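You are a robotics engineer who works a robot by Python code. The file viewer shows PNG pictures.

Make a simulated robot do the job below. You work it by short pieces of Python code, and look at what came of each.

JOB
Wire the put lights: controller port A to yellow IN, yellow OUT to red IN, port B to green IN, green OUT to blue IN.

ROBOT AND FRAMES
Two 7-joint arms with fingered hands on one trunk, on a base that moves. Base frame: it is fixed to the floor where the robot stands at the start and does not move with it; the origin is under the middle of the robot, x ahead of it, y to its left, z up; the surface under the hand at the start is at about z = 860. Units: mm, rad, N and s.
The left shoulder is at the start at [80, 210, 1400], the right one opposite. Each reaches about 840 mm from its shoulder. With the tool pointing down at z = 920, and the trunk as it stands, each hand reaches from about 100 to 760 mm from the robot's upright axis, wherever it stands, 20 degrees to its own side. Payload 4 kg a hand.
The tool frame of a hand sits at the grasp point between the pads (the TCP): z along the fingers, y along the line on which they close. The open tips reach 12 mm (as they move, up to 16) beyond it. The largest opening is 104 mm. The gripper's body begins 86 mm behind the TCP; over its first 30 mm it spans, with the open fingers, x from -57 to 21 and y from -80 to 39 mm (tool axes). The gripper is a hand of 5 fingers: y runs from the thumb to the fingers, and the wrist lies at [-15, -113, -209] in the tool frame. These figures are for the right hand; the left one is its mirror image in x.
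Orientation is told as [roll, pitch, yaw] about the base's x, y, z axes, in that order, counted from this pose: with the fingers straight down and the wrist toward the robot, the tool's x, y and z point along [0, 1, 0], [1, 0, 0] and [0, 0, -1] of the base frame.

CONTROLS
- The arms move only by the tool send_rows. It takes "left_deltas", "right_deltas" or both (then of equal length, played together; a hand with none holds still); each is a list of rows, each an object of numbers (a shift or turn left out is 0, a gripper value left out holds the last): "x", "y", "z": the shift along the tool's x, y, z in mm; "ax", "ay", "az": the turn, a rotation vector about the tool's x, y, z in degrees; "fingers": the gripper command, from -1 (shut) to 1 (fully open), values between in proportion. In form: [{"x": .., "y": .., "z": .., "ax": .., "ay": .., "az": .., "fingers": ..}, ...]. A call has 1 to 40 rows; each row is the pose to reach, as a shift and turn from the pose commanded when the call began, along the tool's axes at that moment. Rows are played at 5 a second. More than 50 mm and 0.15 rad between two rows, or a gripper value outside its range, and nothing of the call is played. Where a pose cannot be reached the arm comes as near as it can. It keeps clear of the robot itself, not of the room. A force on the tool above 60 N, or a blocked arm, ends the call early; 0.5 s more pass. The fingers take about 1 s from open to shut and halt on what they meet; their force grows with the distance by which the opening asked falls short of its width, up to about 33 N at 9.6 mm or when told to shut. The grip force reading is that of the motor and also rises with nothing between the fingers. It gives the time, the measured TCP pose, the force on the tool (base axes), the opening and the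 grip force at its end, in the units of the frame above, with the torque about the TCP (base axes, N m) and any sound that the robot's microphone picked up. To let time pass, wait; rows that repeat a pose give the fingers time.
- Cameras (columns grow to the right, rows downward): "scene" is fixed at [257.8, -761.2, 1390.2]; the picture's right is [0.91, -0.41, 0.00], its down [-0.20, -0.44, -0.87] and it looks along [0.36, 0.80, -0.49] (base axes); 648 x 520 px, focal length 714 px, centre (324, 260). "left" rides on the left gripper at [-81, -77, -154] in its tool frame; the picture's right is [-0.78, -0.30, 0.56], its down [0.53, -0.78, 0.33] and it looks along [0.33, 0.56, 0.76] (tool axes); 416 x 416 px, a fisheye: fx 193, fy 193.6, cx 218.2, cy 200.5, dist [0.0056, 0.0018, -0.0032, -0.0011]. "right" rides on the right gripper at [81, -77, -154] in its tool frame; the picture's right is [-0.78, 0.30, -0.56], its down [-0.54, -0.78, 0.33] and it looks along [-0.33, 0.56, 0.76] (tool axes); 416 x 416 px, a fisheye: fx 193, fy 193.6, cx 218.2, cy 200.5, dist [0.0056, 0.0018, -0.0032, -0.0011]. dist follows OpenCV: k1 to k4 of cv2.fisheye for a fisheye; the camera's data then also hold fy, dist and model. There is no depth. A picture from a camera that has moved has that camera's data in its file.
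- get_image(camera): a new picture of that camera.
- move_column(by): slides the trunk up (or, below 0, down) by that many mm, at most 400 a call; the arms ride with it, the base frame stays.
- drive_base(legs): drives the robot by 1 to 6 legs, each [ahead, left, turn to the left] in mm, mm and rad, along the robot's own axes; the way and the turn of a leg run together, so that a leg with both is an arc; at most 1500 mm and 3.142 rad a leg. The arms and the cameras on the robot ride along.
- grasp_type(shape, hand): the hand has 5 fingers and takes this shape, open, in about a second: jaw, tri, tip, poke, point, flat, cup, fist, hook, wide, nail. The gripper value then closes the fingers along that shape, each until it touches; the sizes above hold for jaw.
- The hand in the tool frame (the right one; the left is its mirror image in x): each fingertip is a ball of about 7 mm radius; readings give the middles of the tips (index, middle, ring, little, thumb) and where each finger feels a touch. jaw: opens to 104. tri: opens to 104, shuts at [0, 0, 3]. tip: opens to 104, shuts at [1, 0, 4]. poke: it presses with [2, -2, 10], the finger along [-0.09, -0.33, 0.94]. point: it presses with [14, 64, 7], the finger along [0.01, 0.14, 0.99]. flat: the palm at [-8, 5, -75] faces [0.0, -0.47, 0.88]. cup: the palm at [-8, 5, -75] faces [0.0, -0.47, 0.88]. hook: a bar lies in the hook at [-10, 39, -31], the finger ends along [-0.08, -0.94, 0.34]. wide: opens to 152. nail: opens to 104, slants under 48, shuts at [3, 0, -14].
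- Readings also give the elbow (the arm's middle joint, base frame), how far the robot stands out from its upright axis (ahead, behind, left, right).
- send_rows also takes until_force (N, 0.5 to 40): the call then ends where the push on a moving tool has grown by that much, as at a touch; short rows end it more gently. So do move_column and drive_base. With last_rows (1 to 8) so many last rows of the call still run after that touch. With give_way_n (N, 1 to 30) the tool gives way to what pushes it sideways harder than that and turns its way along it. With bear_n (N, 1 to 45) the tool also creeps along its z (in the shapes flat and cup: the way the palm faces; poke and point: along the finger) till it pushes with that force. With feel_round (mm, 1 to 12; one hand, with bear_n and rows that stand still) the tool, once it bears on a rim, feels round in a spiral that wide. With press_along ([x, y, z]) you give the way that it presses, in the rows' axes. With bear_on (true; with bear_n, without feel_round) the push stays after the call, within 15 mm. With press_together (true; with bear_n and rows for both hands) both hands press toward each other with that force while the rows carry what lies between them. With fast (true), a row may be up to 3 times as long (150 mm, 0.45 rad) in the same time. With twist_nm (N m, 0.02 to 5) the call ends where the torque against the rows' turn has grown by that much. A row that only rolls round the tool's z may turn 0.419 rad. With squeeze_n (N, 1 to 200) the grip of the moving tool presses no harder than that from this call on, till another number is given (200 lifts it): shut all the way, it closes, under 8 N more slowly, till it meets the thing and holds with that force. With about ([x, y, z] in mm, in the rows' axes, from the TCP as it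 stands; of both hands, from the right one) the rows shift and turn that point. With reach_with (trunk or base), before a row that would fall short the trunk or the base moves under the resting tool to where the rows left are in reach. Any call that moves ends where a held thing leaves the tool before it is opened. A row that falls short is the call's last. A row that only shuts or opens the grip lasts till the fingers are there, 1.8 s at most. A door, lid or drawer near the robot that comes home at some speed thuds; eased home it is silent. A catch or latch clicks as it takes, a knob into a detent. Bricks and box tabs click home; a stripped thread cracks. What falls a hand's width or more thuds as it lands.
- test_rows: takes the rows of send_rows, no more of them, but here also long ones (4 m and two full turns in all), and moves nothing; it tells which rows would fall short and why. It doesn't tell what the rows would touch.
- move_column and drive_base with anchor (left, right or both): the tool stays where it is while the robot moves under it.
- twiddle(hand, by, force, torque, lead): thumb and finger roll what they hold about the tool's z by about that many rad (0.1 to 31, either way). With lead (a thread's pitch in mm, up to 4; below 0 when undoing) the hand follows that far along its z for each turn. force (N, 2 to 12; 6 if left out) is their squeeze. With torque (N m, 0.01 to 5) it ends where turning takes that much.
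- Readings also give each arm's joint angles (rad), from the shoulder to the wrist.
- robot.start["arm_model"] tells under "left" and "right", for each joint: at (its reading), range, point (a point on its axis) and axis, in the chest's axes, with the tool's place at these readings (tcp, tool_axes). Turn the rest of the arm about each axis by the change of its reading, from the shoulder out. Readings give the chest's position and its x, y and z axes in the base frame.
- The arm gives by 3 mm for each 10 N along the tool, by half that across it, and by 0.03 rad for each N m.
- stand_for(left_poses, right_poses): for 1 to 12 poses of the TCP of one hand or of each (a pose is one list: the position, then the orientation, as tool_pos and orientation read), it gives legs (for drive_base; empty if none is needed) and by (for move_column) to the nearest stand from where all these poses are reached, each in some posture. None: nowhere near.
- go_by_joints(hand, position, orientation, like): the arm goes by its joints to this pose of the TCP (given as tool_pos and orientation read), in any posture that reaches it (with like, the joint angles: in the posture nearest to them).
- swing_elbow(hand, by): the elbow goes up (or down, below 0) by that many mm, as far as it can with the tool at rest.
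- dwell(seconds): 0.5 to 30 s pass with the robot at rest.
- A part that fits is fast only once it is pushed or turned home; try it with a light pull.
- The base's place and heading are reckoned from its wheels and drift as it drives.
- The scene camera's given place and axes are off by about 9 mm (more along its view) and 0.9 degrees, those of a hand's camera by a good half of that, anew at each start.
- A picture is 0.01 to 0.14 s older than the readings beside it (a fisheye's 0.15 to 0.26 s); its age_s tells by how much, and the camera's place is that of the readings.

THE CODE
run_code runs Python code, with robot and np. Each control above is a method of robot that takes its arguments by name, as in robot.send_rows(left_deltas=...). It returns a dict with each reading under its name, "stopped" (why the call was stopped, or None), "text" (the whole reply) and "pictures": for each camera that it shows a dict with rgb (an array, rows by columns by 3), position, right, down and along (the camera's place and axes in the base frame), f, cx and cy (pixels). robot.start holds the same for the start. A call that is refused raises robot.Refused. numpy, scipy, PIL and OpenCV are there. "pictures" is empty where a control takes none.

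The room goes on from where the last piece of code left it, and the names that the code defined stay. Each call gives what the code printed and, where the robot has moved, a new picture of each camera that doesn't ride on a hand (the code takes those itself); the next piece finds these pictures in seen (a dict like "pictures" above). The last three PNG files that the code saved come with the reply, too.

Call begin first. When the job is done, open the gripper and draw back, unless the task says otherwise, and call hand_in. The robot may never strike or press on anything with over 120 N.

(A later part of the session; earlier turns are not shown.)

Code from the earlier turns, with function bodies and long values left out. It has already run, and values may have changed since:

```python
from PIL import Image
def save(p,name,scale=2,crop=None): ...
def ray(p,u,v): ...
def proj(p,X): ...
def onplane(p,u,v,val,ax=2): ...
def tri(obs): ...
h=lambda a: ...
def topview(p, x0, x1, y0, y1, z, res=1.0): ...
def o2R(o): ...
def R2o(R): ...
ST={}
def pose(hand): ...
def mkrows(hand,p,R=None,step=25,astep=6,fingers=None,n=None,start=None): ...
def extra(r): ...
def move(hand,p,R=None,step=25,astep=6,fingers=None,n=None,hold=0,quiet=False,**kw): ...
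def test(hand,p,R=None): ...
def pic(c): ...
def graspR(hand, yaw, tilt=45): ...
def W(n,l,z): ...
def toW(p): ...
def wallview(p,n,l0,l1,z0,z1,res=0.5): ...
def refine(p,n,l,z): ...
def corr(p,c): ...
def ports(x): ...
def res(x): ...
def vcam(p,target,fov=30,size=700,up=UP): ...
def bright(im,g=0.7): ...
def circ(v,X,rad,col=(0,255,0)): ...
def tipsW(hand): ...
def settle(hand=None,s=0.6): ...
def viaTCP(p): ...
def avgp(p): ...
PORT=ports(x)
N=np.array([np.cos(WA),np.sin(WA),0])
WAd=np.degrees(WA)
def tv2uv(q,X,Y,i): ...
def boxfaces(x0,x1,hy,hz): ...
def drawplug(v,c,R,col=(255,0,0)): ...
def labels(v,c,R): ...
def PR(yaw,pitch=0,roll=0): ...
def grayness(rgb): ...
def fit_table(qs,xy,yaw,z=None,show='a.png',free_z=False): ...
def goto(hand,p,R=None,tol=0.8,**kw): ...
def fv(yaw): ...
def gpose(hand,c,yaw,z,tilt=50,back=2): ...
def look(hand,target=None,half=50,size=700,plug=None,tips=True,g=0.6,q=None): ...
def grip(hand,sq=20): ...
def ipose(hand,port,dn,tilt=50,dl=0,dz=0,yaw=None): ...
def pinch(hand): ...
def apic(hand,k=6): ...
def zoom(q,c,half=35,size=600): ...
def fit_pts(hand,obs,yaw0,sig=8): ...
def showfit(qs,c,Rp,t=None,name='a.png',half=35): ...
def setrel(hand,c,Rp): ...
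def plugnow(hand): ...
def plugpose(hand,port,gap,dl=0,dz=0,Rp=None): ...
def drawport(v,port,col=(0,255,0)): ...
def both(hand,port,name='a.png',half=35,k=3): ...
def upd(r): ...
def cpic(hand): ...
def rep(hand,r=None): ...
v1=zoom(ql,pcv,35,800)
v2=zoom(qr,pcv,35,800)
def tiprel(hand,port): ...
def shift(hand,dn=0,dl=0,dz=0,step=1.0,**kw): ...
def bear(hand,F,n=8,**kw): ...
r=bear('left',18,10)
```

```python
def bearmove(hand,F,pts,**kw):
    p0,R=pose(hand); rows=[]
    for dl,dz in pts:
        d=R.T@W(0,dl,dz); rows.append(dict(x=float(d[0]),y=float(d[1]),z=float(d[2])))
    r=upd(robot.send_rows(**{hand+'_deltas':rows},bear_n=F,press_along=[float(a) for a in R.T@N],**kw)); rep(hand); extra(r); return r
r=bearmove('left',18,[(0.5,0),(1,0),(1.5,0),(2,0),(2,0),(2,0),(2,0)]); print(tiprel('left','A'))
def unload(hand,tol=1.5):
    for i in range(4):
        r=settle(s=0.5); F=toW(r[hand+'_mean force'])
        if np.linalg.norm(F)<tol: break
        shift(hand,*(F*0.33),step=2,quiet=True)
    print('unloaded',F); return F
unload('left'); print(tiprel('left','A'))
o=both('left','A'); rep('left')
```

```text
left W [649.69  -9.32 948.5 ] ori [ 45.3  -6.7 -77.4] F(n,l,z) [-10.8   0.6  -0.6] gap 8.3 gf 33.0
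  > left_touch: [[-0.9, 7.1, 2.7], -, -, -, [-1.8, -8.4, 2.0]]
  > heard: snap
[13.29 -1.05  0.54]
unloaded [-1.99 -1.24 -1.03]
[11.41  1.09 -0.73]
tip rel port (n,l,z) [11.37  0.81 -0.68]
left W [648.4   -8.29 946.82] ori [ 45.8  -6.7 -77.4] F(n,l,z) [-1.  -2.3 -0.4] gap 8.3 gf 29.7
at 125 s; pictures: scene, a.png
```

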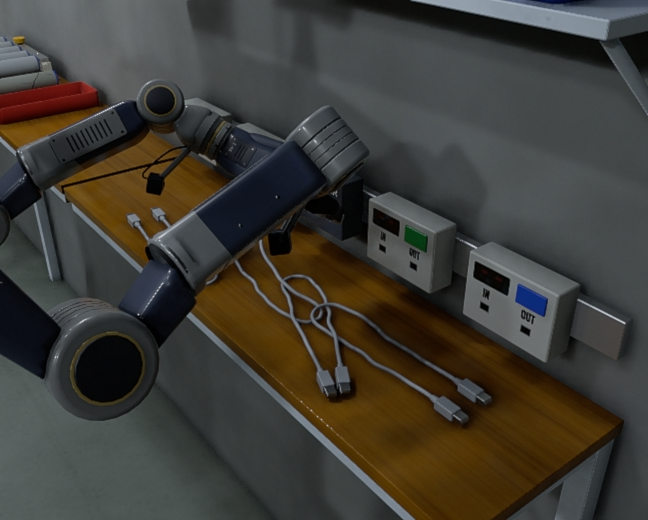

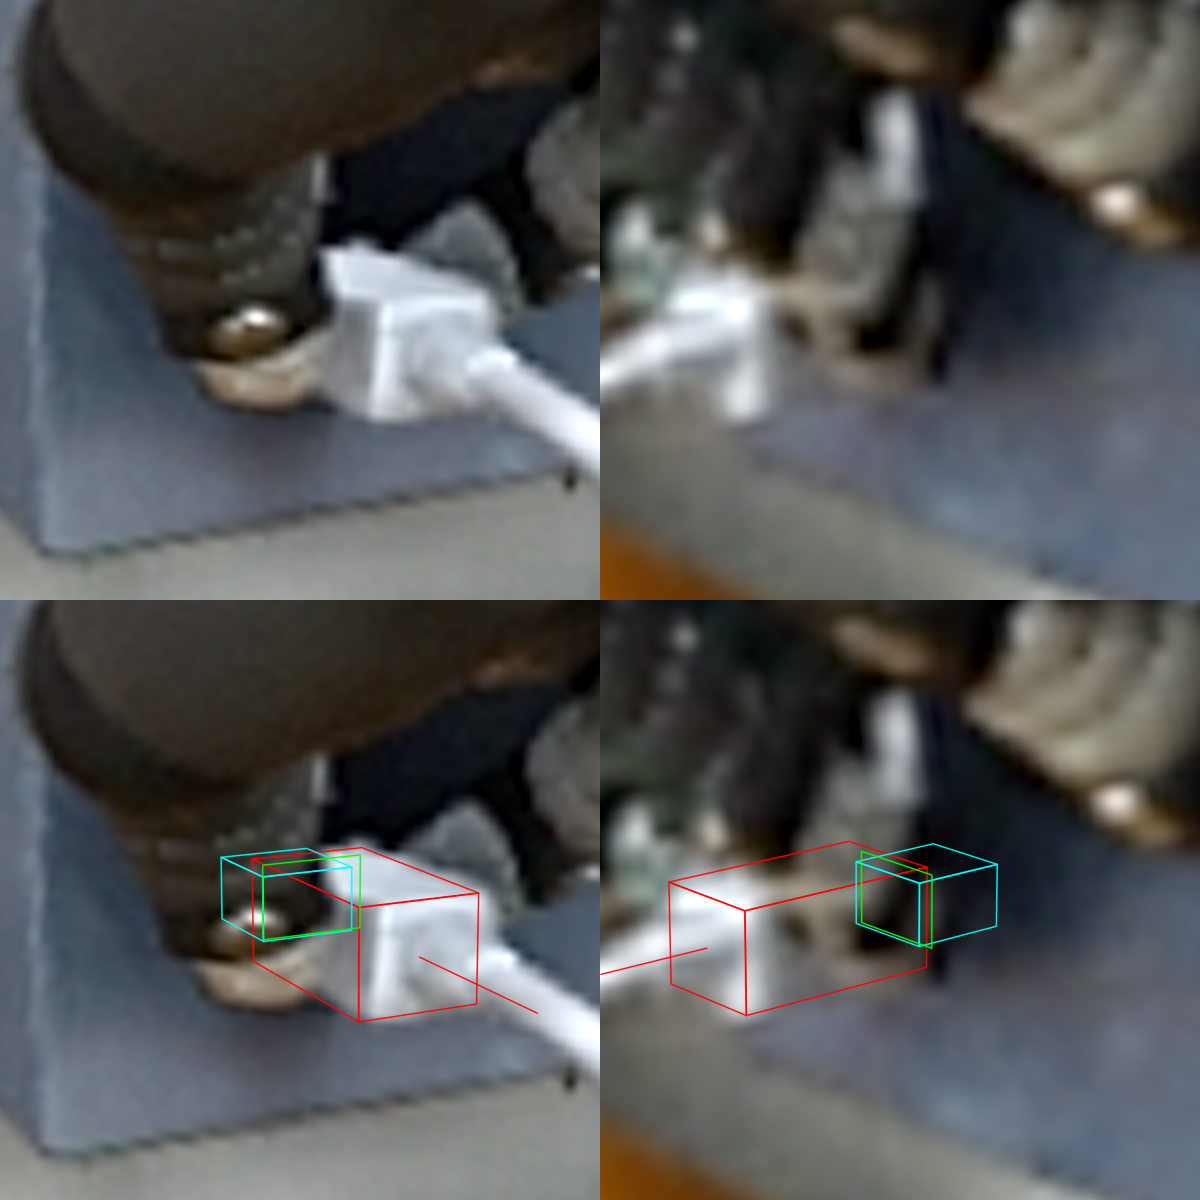

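```python
def tug(hand):
    p0=pose(hand)[0]; r=shift(hand,dn=-1.8,step=0.6,hold=3,quiet=True); print('tug F',toW(r[hand+'_mean force']),'moved',toW(pose(hand)[0]-p0)); extra(r)
    shift(hand,dn=1.8,step=0.9,hold=1,quiet=True)
def release(hand,back=45,up=45):
    r=upd(robot.send_rows(**{hand+'_deltas':[{'fingers':-0.45}]*3})); rep(hand); extra(r)
    shift(hand,dn=-8,dz=22,step=5,quiet=True); extra(ST)
    shift(hand,dn=-(back-8),dz=up-22,step=12)
tug('left'); release('left'); settle()
cA=PORT['A']-13*N
ql=apic('left',3);qr=apic('right',3)
showfit([ql,qr],cA,PR(WAd))
save(cpic('left'),'left.png',2.5)
```

```text
tug F [ 3.92 -2.67 -0.48] moved [-0.3   0.13  0.98]
  > left_touch: [[-0.9, 7.9, 3.6], -, -, -, [-1.2, -6.8, 1.4]]
left W [648.18  -7.77 947.9 ] ori [ 45.7  -6.7 -77.2] F(n,l,z) [ 0.6 -0.  -0.6] gap 25.8 gf 0.2
left W [599.46  -6.45 991.4 ] ori [ 45.7  -6.7 -77.3] F(n,l,z) [-0.2 -0.2 -0.1] gap 25.9 gf 0.1
at 133 s; pictures: scene, a.png, left.png
```

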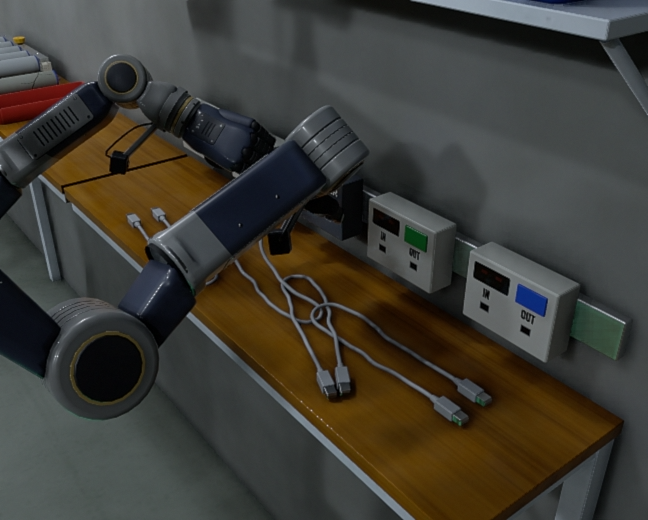

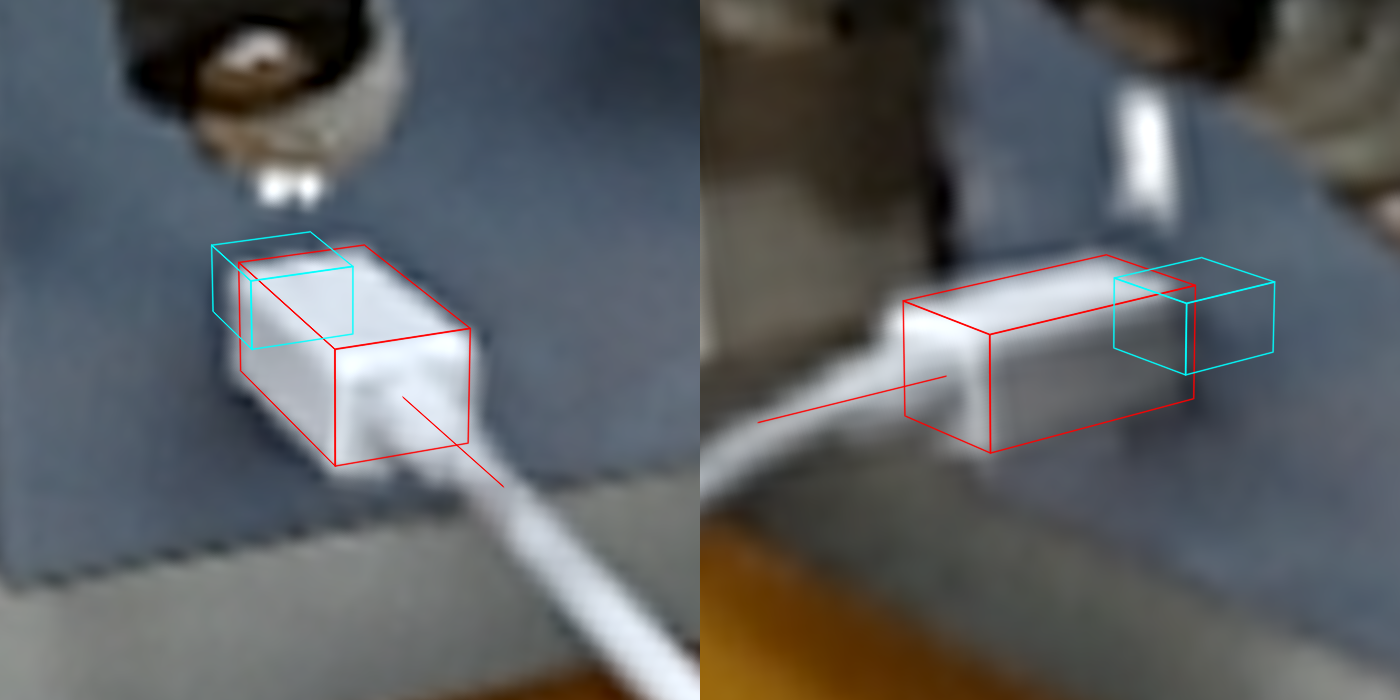

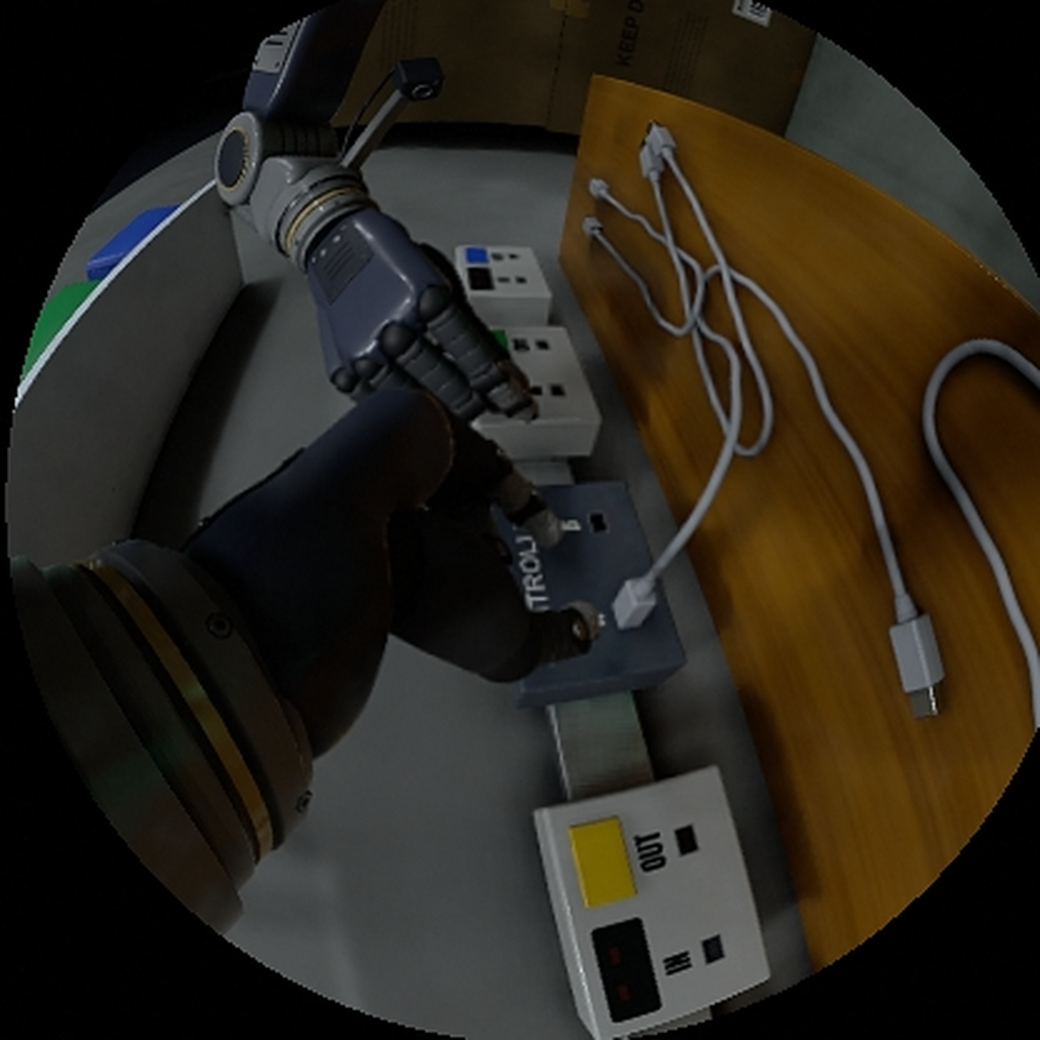

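```python
goto('right',W(580,-330,1020),graspR('right',WAd,45))
def hover(hand,xy,yaw,tilt=48,h1=935,h2=895,qs=None):
    p,R=gpose(hand,xy,yaw,h1,tilt); goto(hand,p,R,tol=2,fingers=-0.5,step=15,astep=5); settle(); q1=cpic(hand)
    c,yaw=fit_table([q1],xy,yaw,show=None); print('fit1',c,yaw)
    p,R=gpose(hand,c,yaw,h2,tilt); goto(hand,p,R,step=10); settle(); q2=cpic(hand)
    c,yaw=fit_table([q1,q2],c[:2],yaw,show='a.png'); print('fit2',c,yaw,toW(c))
    save(q2,'cam.png',2)
    return c,yaw
move('left',W(575,70,985),graspR('left',60,45),step=15,astep=5)
c,yaw=hover('left',(540,203),88)
```

```text
right W [ 580.85 -329.3  1019.8 ] ori [-45.3  -0.2 102.6] F(n,l,z) [ 1.1 -0.2 -0.8] gap 16.0 gf 0.0
left W [577.35  68.3  985.8 ] ori [ 45.3  -0.4 -29.9] F(n,l,z) [ 0.6 -0.5 -0.8] gap 25.9 gf 0.0
left W [570.7   79.67 937.1 ] ori [48.2  0.  -2.2] F(n,l,z) [-0.   0.7  0.2] gap 24.2 gf 0.0
fit1 [535.7  189.95 866.3 ] 90.88597401379664
left W [562.05  68.03 899.  ] ori [48.1  0.   1. ] F(n,l,z) [ 0.3 -0.3 -0.1] gap 24.2 gf 0.1
fit2 [535.6  190.04 866.3 ] 91.28314213123619 [563.65  72.64 866.3 ]
at 144 s; pictures: scene, a.png, cam.png
```

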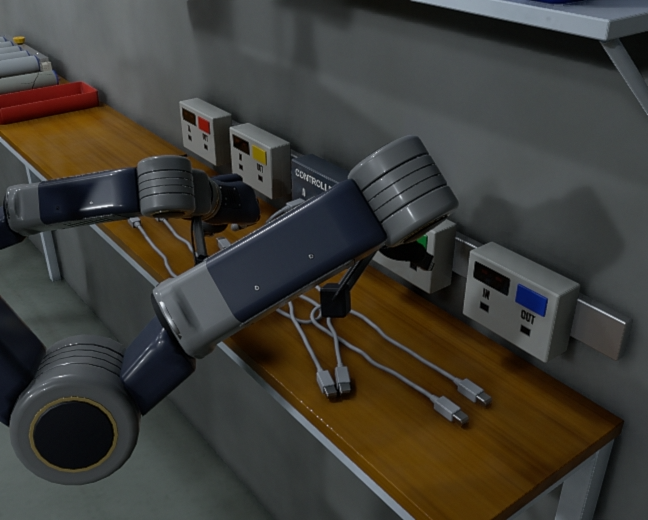

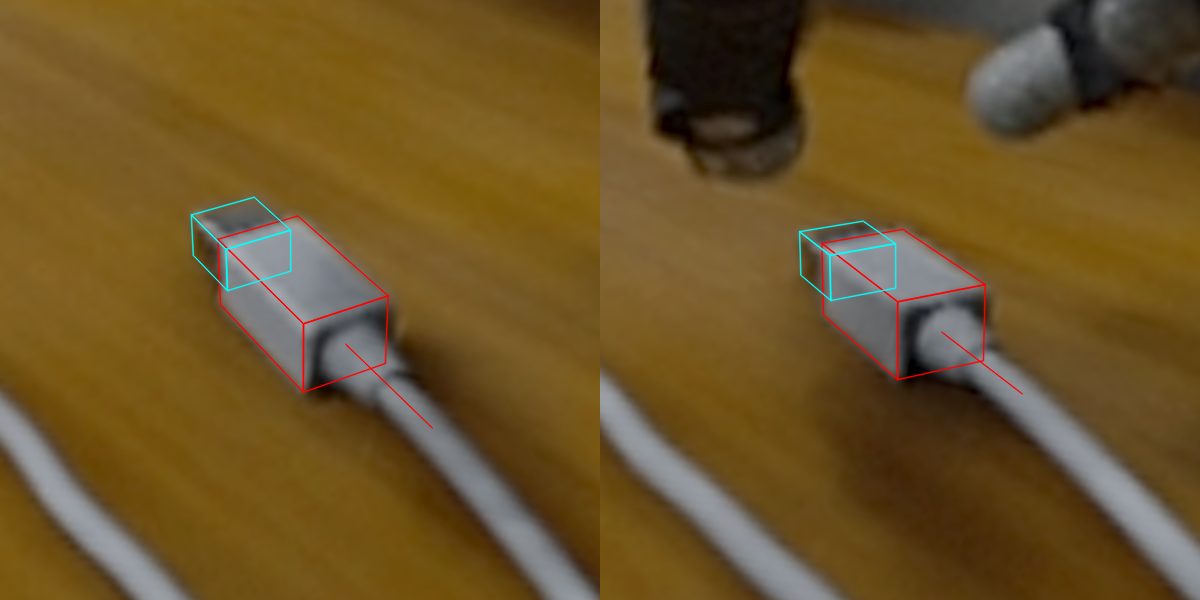

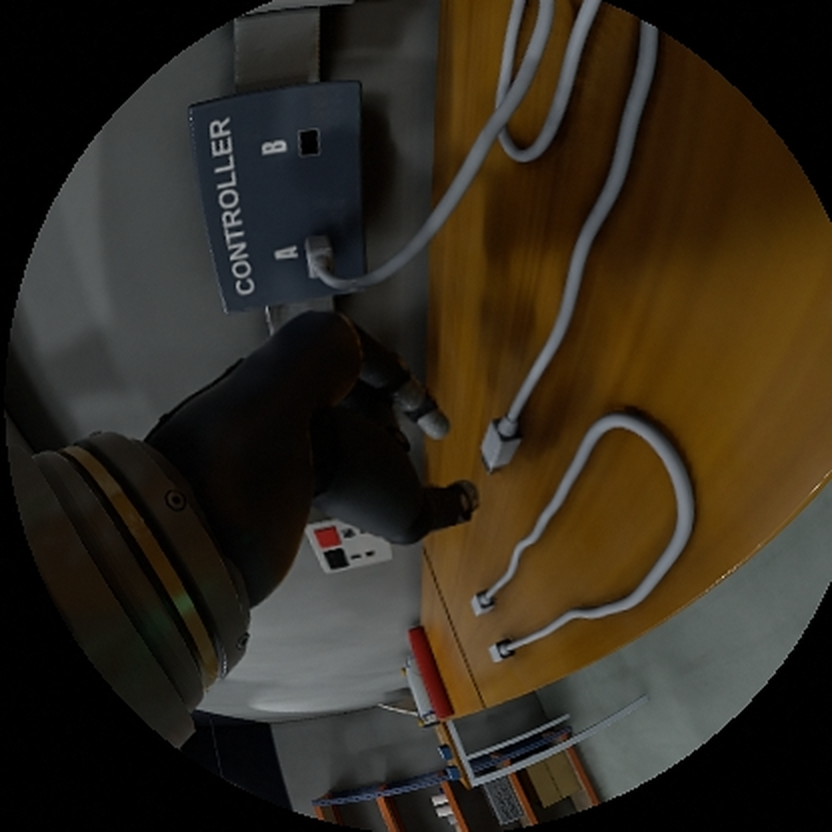

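```python
def pick(hand,c,yaw,tilt=48,back=2,sq=30):
    p,R=gpose(hand,c,yaw,864,tilt,back)
    r=move(hand,p,R,step=3,until_force=2.5); print('tips z',[a[2].round(1) for a in tipsW(hand)])
    if pinch(hand)[2]>872: print('TOO HIGH'); return False
    grip(hand,sq); q=apic(hand,2); v1=zoom(q,pinch(hand),35,700)
    shift(hand,dz=40,step=8,hold=2); q=apic(hand,2); v2=zoom(q,pinch(hand),35,700)
    Image.fromarray(np.hstack([v1['rgb'],v2['rgb']])).save('a.png'); return True
pick('left',c,yaw)
```

```text
left W [564.95  68.22 870.9 ] ori [47.6 -0.1  1. ] F(n,l,z) [-0.7  0.5  0.2] gap 26.7 gf 0.0
  > left_touch: [-, -, -, -, [-3.3, -24.9, 12.2]]
  > stopped in row 11 (left hand): the force on the tool changed by as much as was asked; the commanded pose now lies on the row's line, as far along as the tool got
tips z [np.float64(868.1), np.float64(868.8)]
left W [562.64  68.41 871.2 ] ori [47.6 -0.2  0.9] F(n,l,z) [ 0.5 -0.5  2.4] gap 10.6 gf 5.2
left W [562.44  68.46 871.5 ] ori [47.7 -0.3  0.8] F(n,l,z) [0.3 0.4 2.9] gap 7.4 gf 29.7
  > left_touch: [[-0.8, 9.2, 5.7], -, -, -, [-0.3, -5.9, 3.3]]
[[-0.9, 11.7, 3.7], [7.8, -2.9, -58.1], [24.9, -6.2, -64.8], [37.4, -5.4, -69.3], [1.4, -10.8, 1.7]]
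left W [563.84  70.2  909.2 ] ori [47.7 -0.1  0.9] F(n,l,z) [-0.5 -1.2  0.3] gap 8.1 gf 13.9
  > left_touch: [[1.0, 8.4, 4.0], -, -, -, [0.1, -7.1, 2.3]]
at 151 s; pictures: scene, a.png
```

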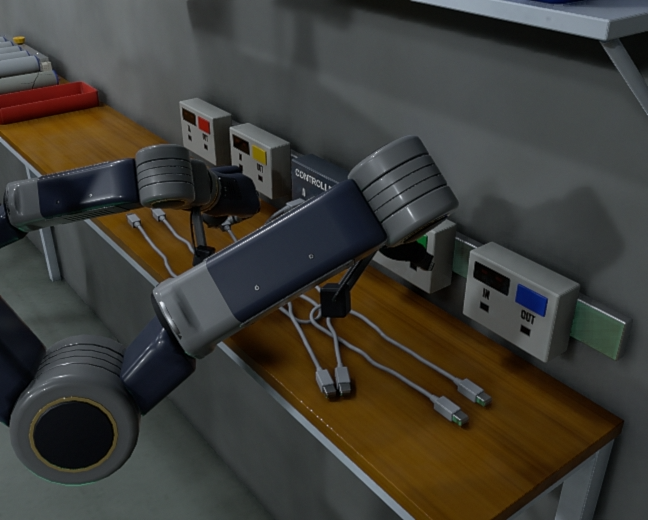

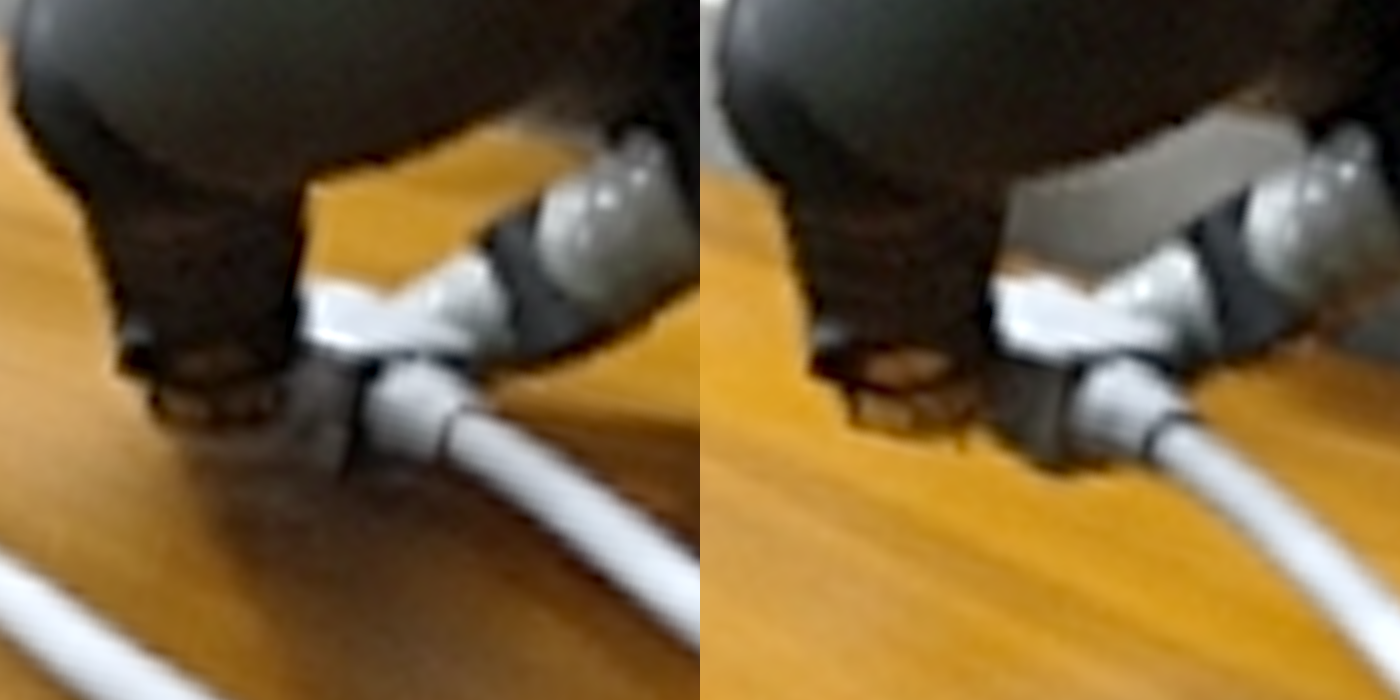

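```python
move('left',W(580,140,940),graspR('left',60,48),step=8,astep=3)
p,R=ipose('left','yIN',60,tilt=48); goto('left',p,R,step=8,astep=3)
save(pic('scene'),'scene.png',1.5)
goto('right',W(615,-130,1020),graspR('right',WAd+12,45),tol=3)
goto('right',W(610,55,1000),graspR('right',WAd+10,45),tol=3); settle()
def inspect(hand,k=3):
    global v1,v2,ql,qr
    ql=apic('left',k);qr=apic('right',k); pc=pinch(hand)
    v1=zoom(ql,pc,35,800);v2=zoom(qr,pc,35,800)
    Image.fromarray(np.hstack([v1['rgb'],v2['rgb']])).save('a.png'); rep(hand); print(ST[hand+'_fingertips'])
inspect('left'); save(cpic('right'),'cam.png',2)
```

```text
left W [579.2  141.26 942.5 ] ori [ 48.1  -0.1 -29.7] F(n,l,z) [-0.9  0.1 -0.1] gap 8.2 gf 13.0
  > left_touch: [[-1.9, 7.7, 4.0], -, -, -, [-0.1, -7.1, 3.0]]
left W [598.77 173.14 946.9 ] ori [ 48.1   0.4 -77.8] F(n,l,z) [ 0.8  0.3 -0.5] gap 8.2 gf 13.2
right W [ 614.58 -130.13 1021.8 ] ori [-45.1  -0.1 114.5] F(n,l,z) [1.5 0.2 0.2] gap 16.0 gf 0.0
right W [ 611.6    54.46 1000.2 ] ori [-45.2  -0.2 112.1] F(n,l,z) [-0.4 -0.1 -0.7] gap 16.0 gf 0.1
left W [598.88 174.53 946.59] ori [ 48.2   0.3 -77.8] F(n,l,z) [-0.6  0.2  0.3] gap 7.1 gf 13.6
[[-5.6, 10.9, 5.2], [7.5, -2.1, -58.8], [25.3, -3.8, -66.7], [36.5, -4.8, -70.7], [-3.6, -13.3, 3.3]]
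at 169 s; pictures: scene, scene.png, a.png, cam.png
```

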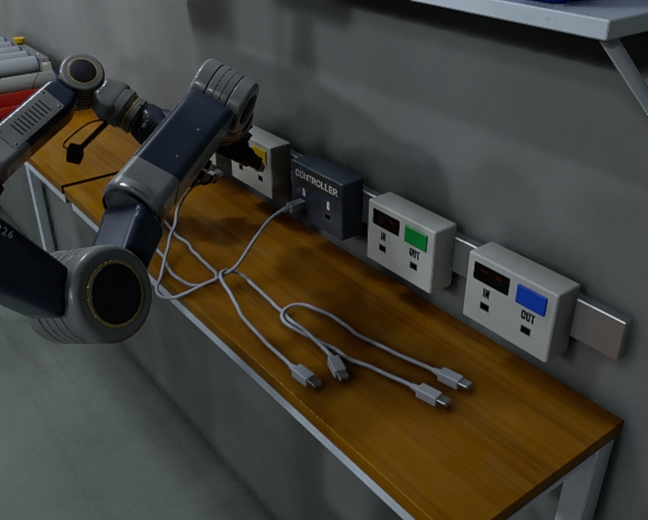

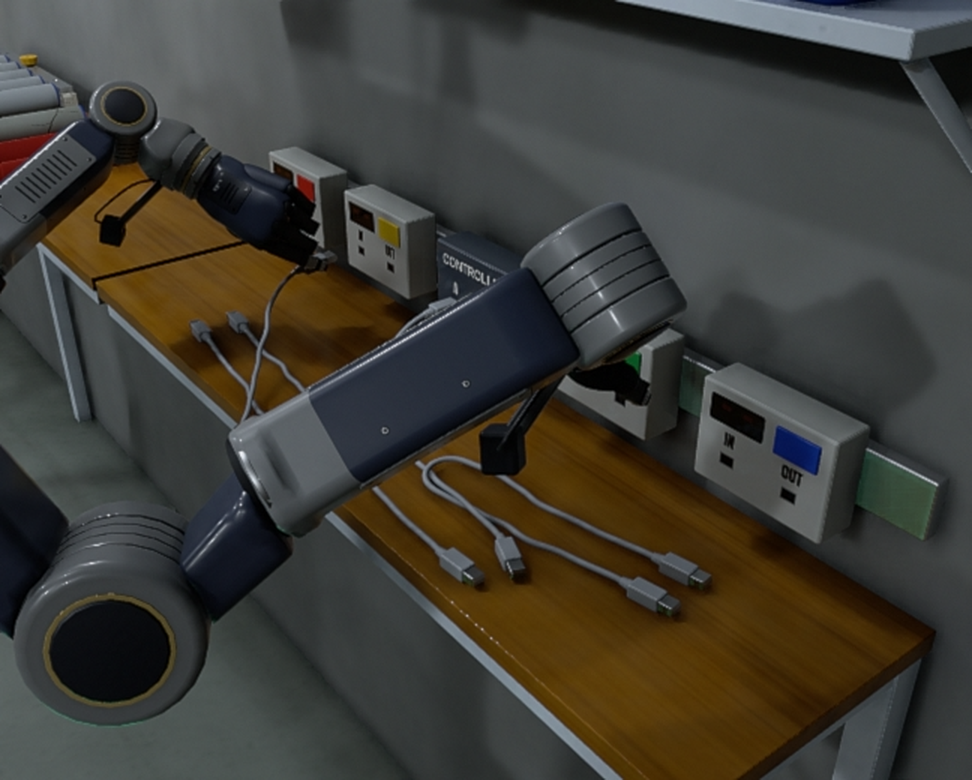

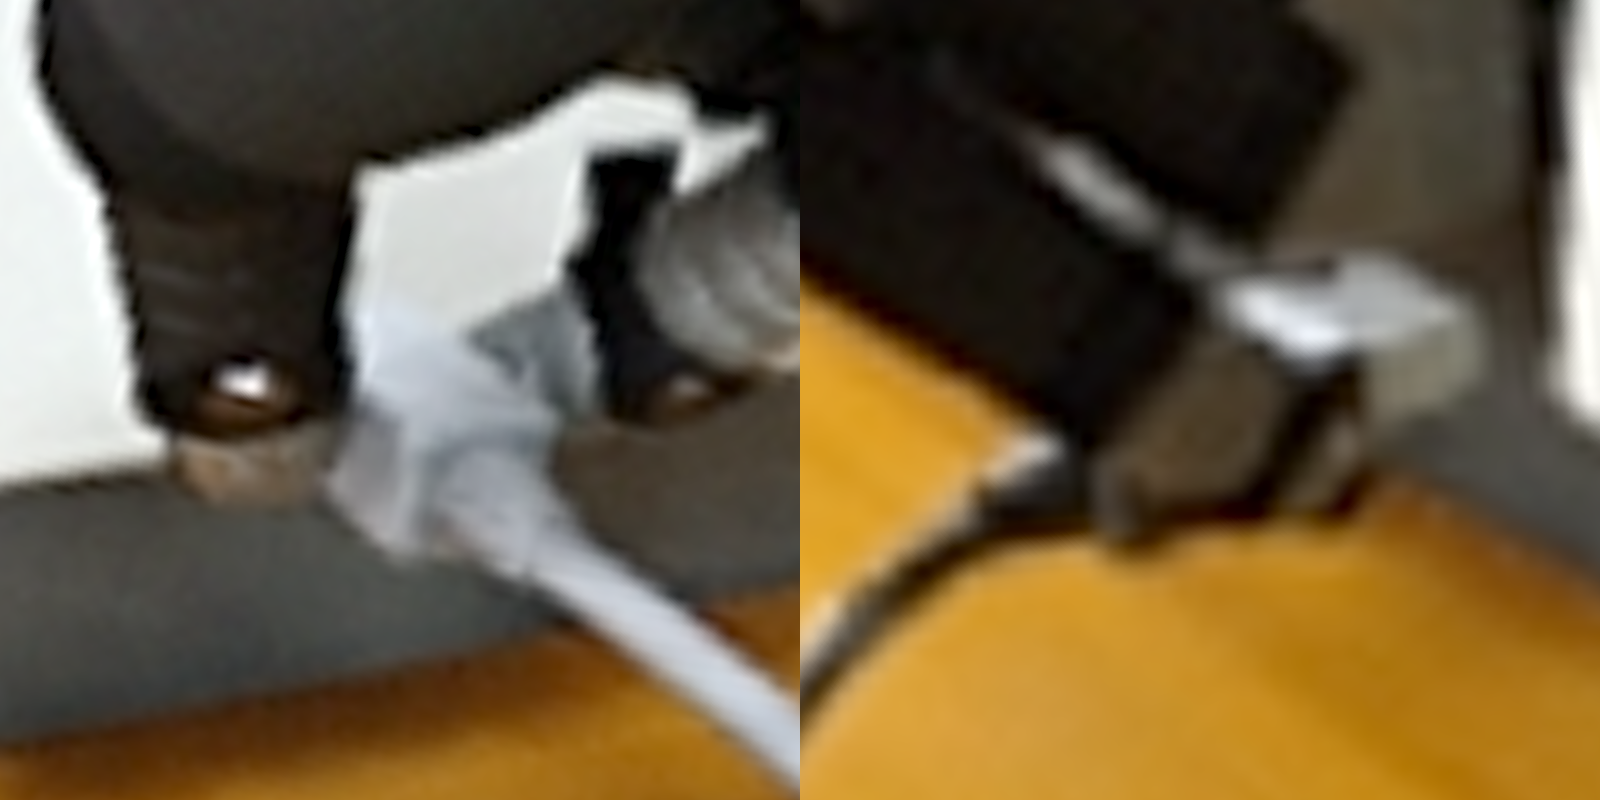

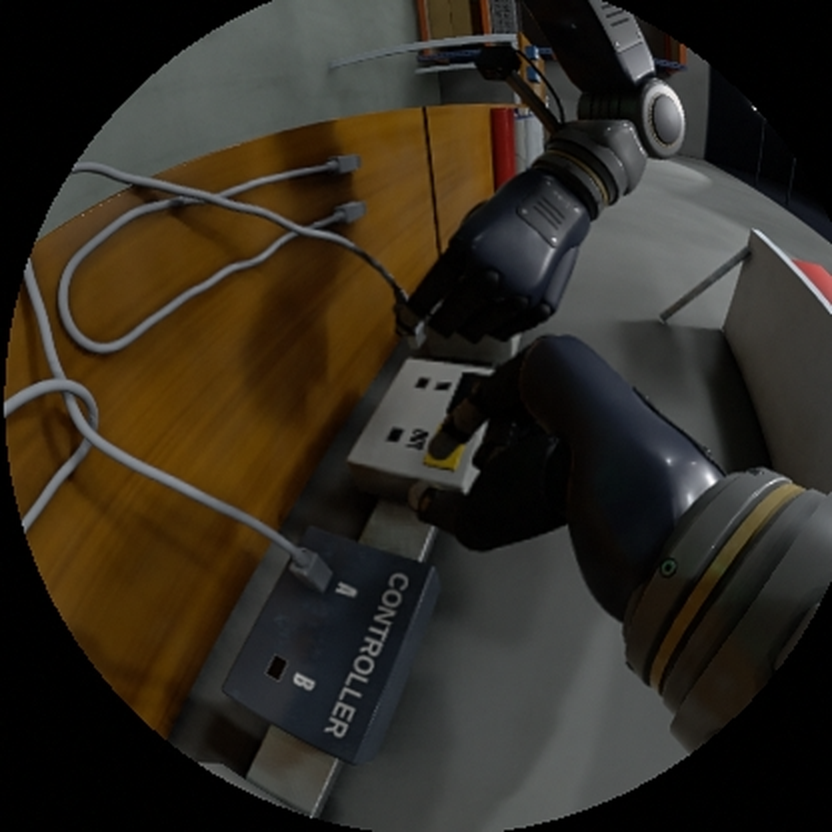

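```python
c,Rp,t=fit_pts('left',[(v1,'rtl',(418,425)),(v1,'rtr',(562,415)),(v1,'rbl',(400,562)),(v1,'boot',(555,550)),(v2,'ttl',(600,252)),(v2,'ttr',(688,315)),(v2,'tbr',(690,388)),(v2,'rbr',(325,552)),(v2,'boot',(180,500))],WAd)
showfit([ql,qr],c,Rp,t)
```

```text
c [597.95 175.36 938.41] ypr [11.56  7.41  4.65] pinch in plug [1.26 0.56 1.74] shifts [-0.26 -0.4  -0.37  1.46 -0.45  1.09] cost 6.842700842640771
res [ -0.   1.   6.   2.  -2.  -1. -13. -10.   6.  15. -10.  -3. -10.  -6.   5.   3.   1.  -0.]
at 169 s; pictures: a.png
```

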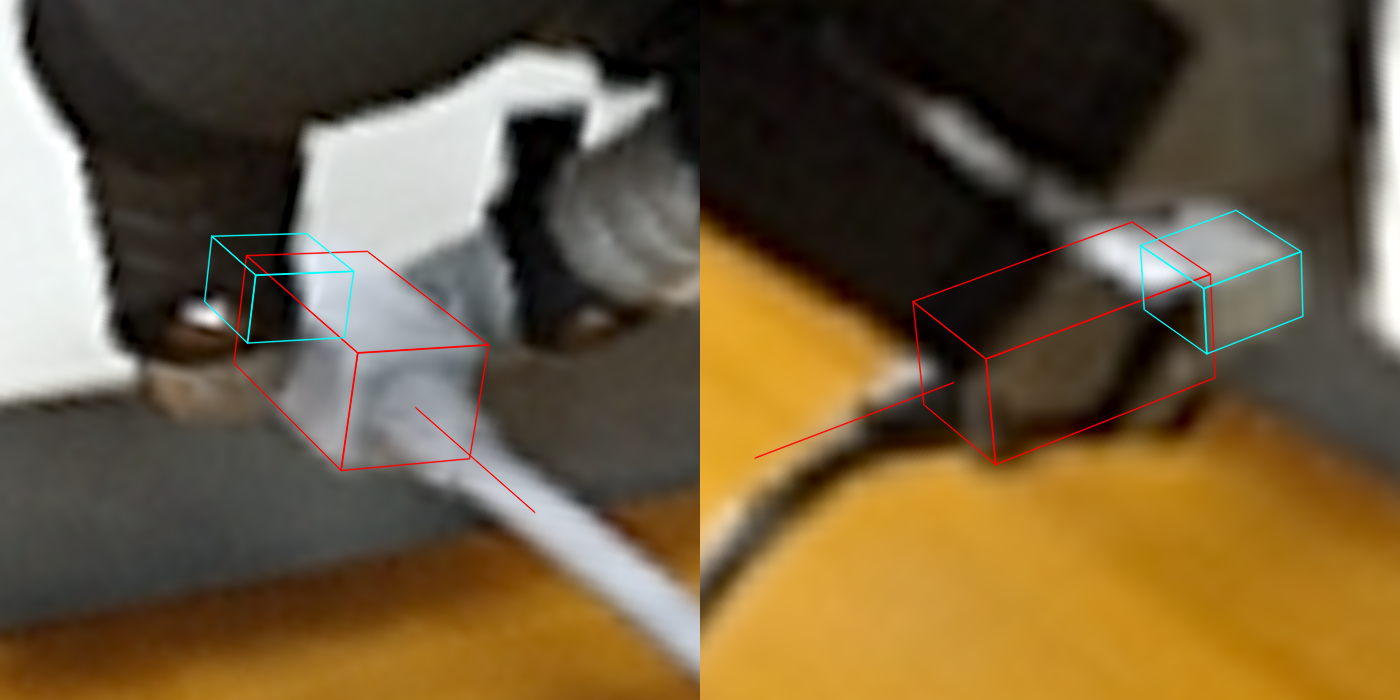

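```python
setrel('left',c,Rp)
p0,R=pose('left')
def knuck(q,name=None):
    v=zoom(q,p0+R@np.array([20,20,-30.]),60,700); a=v['rgb'].copy()
    for tt in ST['left_fingertips']: circ(v,p0+R@np.array(tt),7)
    for k in [(45,25,-42),(28,27,-32),(10,28,-24)]: circ(v,p0+R@np.array(k),9,(255,0,0))
    return v
va=knuck(qr)
goto('right',W(630,30,950),graspR('right',WAd+30,45),tol=3); settle(); vb=knuck(apic('right',3))
Image.fromarray(np.hstack([va['rgb'],vb['rgb']])).save('a.png')
```

```text
right W [630.03  28.48 951.1 ] ori [-45.   -0.1 132.1] F(n,l,z) [ 0.2  0.3 -0.4] gap 16.0 gf 0.0
at 174 s; pictures: scene, a.png
```

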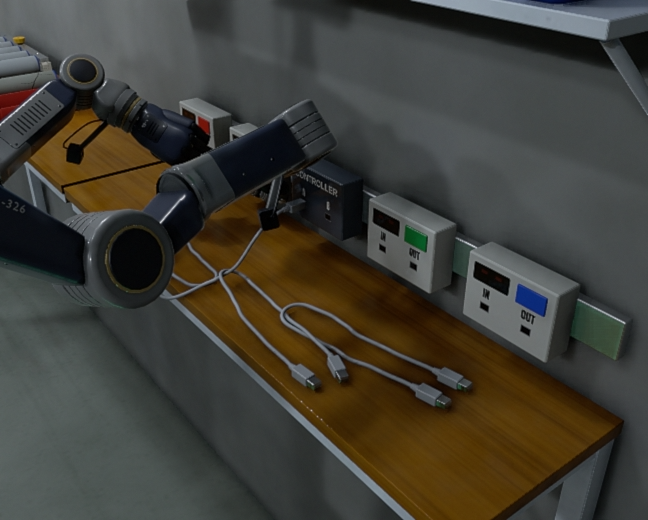

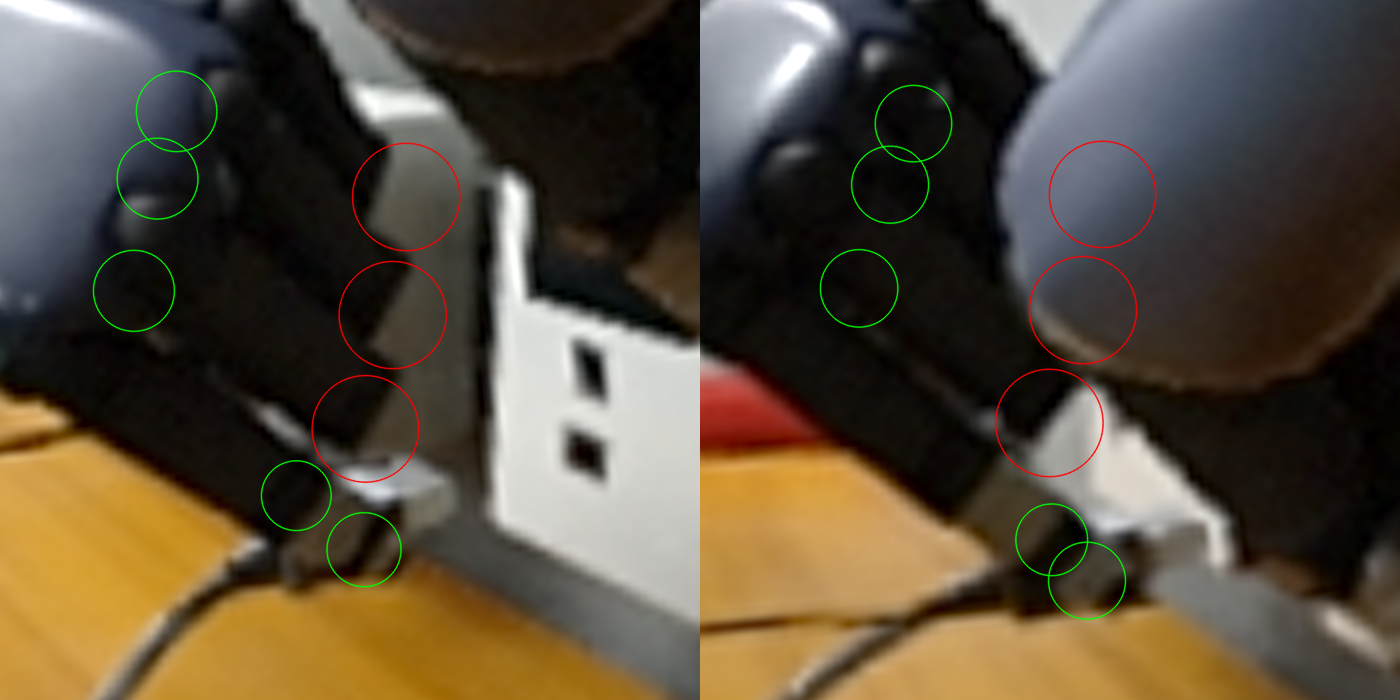

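```python
goto('right',W(615,60,995),graspR('right',WAd+10,45),tol=3)
goto('left',*plugpose('left','yIN',5),step=5,astep=2)
o=both('left','yIN')
```

```text
right W [614.22  62.79 994.6 ] ori [-45.    0.2 112. ] F(n,l,z) [-0.3  0.1 -0.5] gap 16.0 gf 0.1
left W [630.89 172.65 950.5 ] ori [ 40.6  -4.3 -77.5] F(n,l,z) [0.4 0.2 0.1] gap 7.5 gf 13.6
tip rel port (n,l,z) [-7.47 -0.61 -0.93]
at 182 s; pictures: scene, a.png
```

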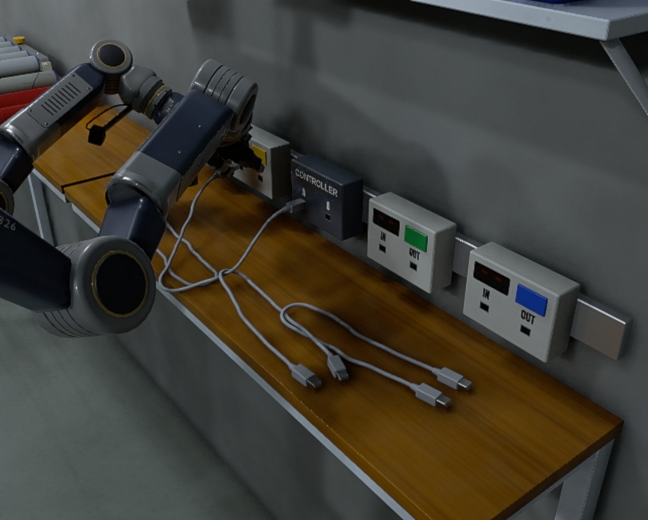

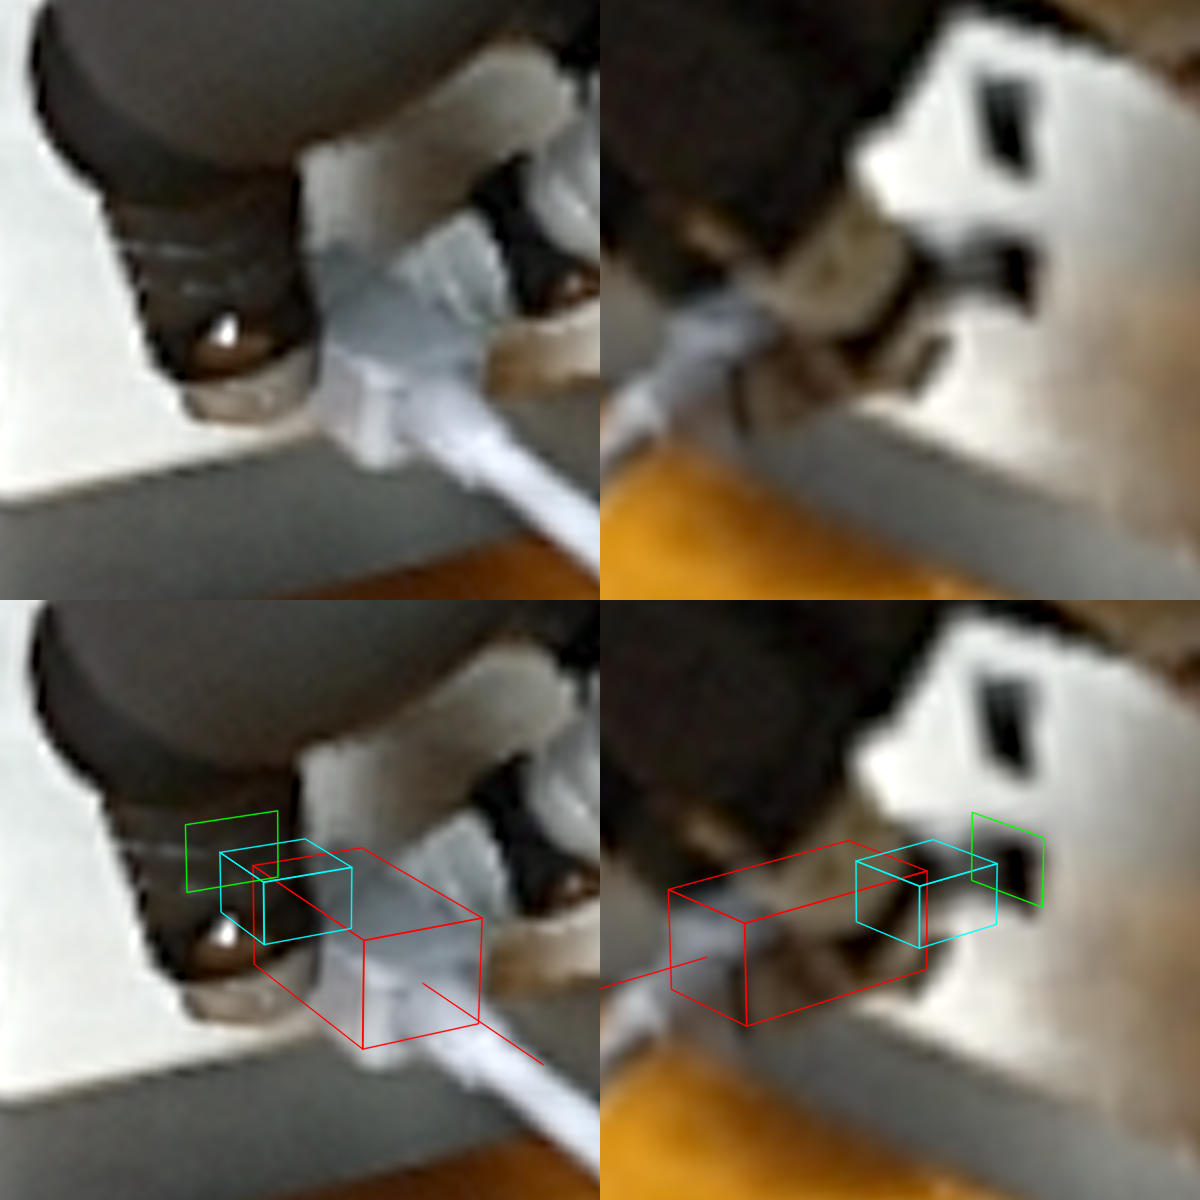

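```python
c,Rp=plugnow('left'); setrel('left',c+W(0.5,-0.7,-1.0),PR(WAd+1,6.5,0)); print(tiprel('left','yIN'))
shift('left',dn=3,dl=1.2,dz=-1.2,hold=1)
r=shift('left',dn=14,step=1,until_force=4); print(tiprel('left','yIN'))
o=both('left','yIN'); rep('left')
```

```text
[-6.4  -1.35  0.66]
left W [635.06 174.41 950.  ] ori [ 40.6  -4.3 -77.5] F(n,l,z) [-0.6 -1.1 -0.6] gap 7.2 gf 13.3
  > left_touch: [[-4.7, 6.8, 4.0], -, -, -, [-4.6, -8.3, 3.9]]
left W [637.73 173.53 949.4 ] ori [ 40.6  -4.4 -77.5] F(n,l,z) [-0.4  0.5 -0.7] gap 7.2 gf 22.3
  > left_touch: [[-2.5, 6.4, 4.1], -, -, -, [-6.2, -6.0, 2.7]]
  > stopped in row 7 (left hand): the force on the tool changed by as much as was asked; the commanded pose now lies on the row's line, as far along as the tool got
[-0.51  0.06 -0.24]
tip rel port (n,l,z) [-1.23  0.53  1.56]
left W [636.59 173.3  950.37] ori [ 40.5  -4.4 -77.4] F(n,l,z) [-2.1  0.7 -0.9] gap 8.1 gf 22.6
at 188 s; pictures: scene, a.png
```

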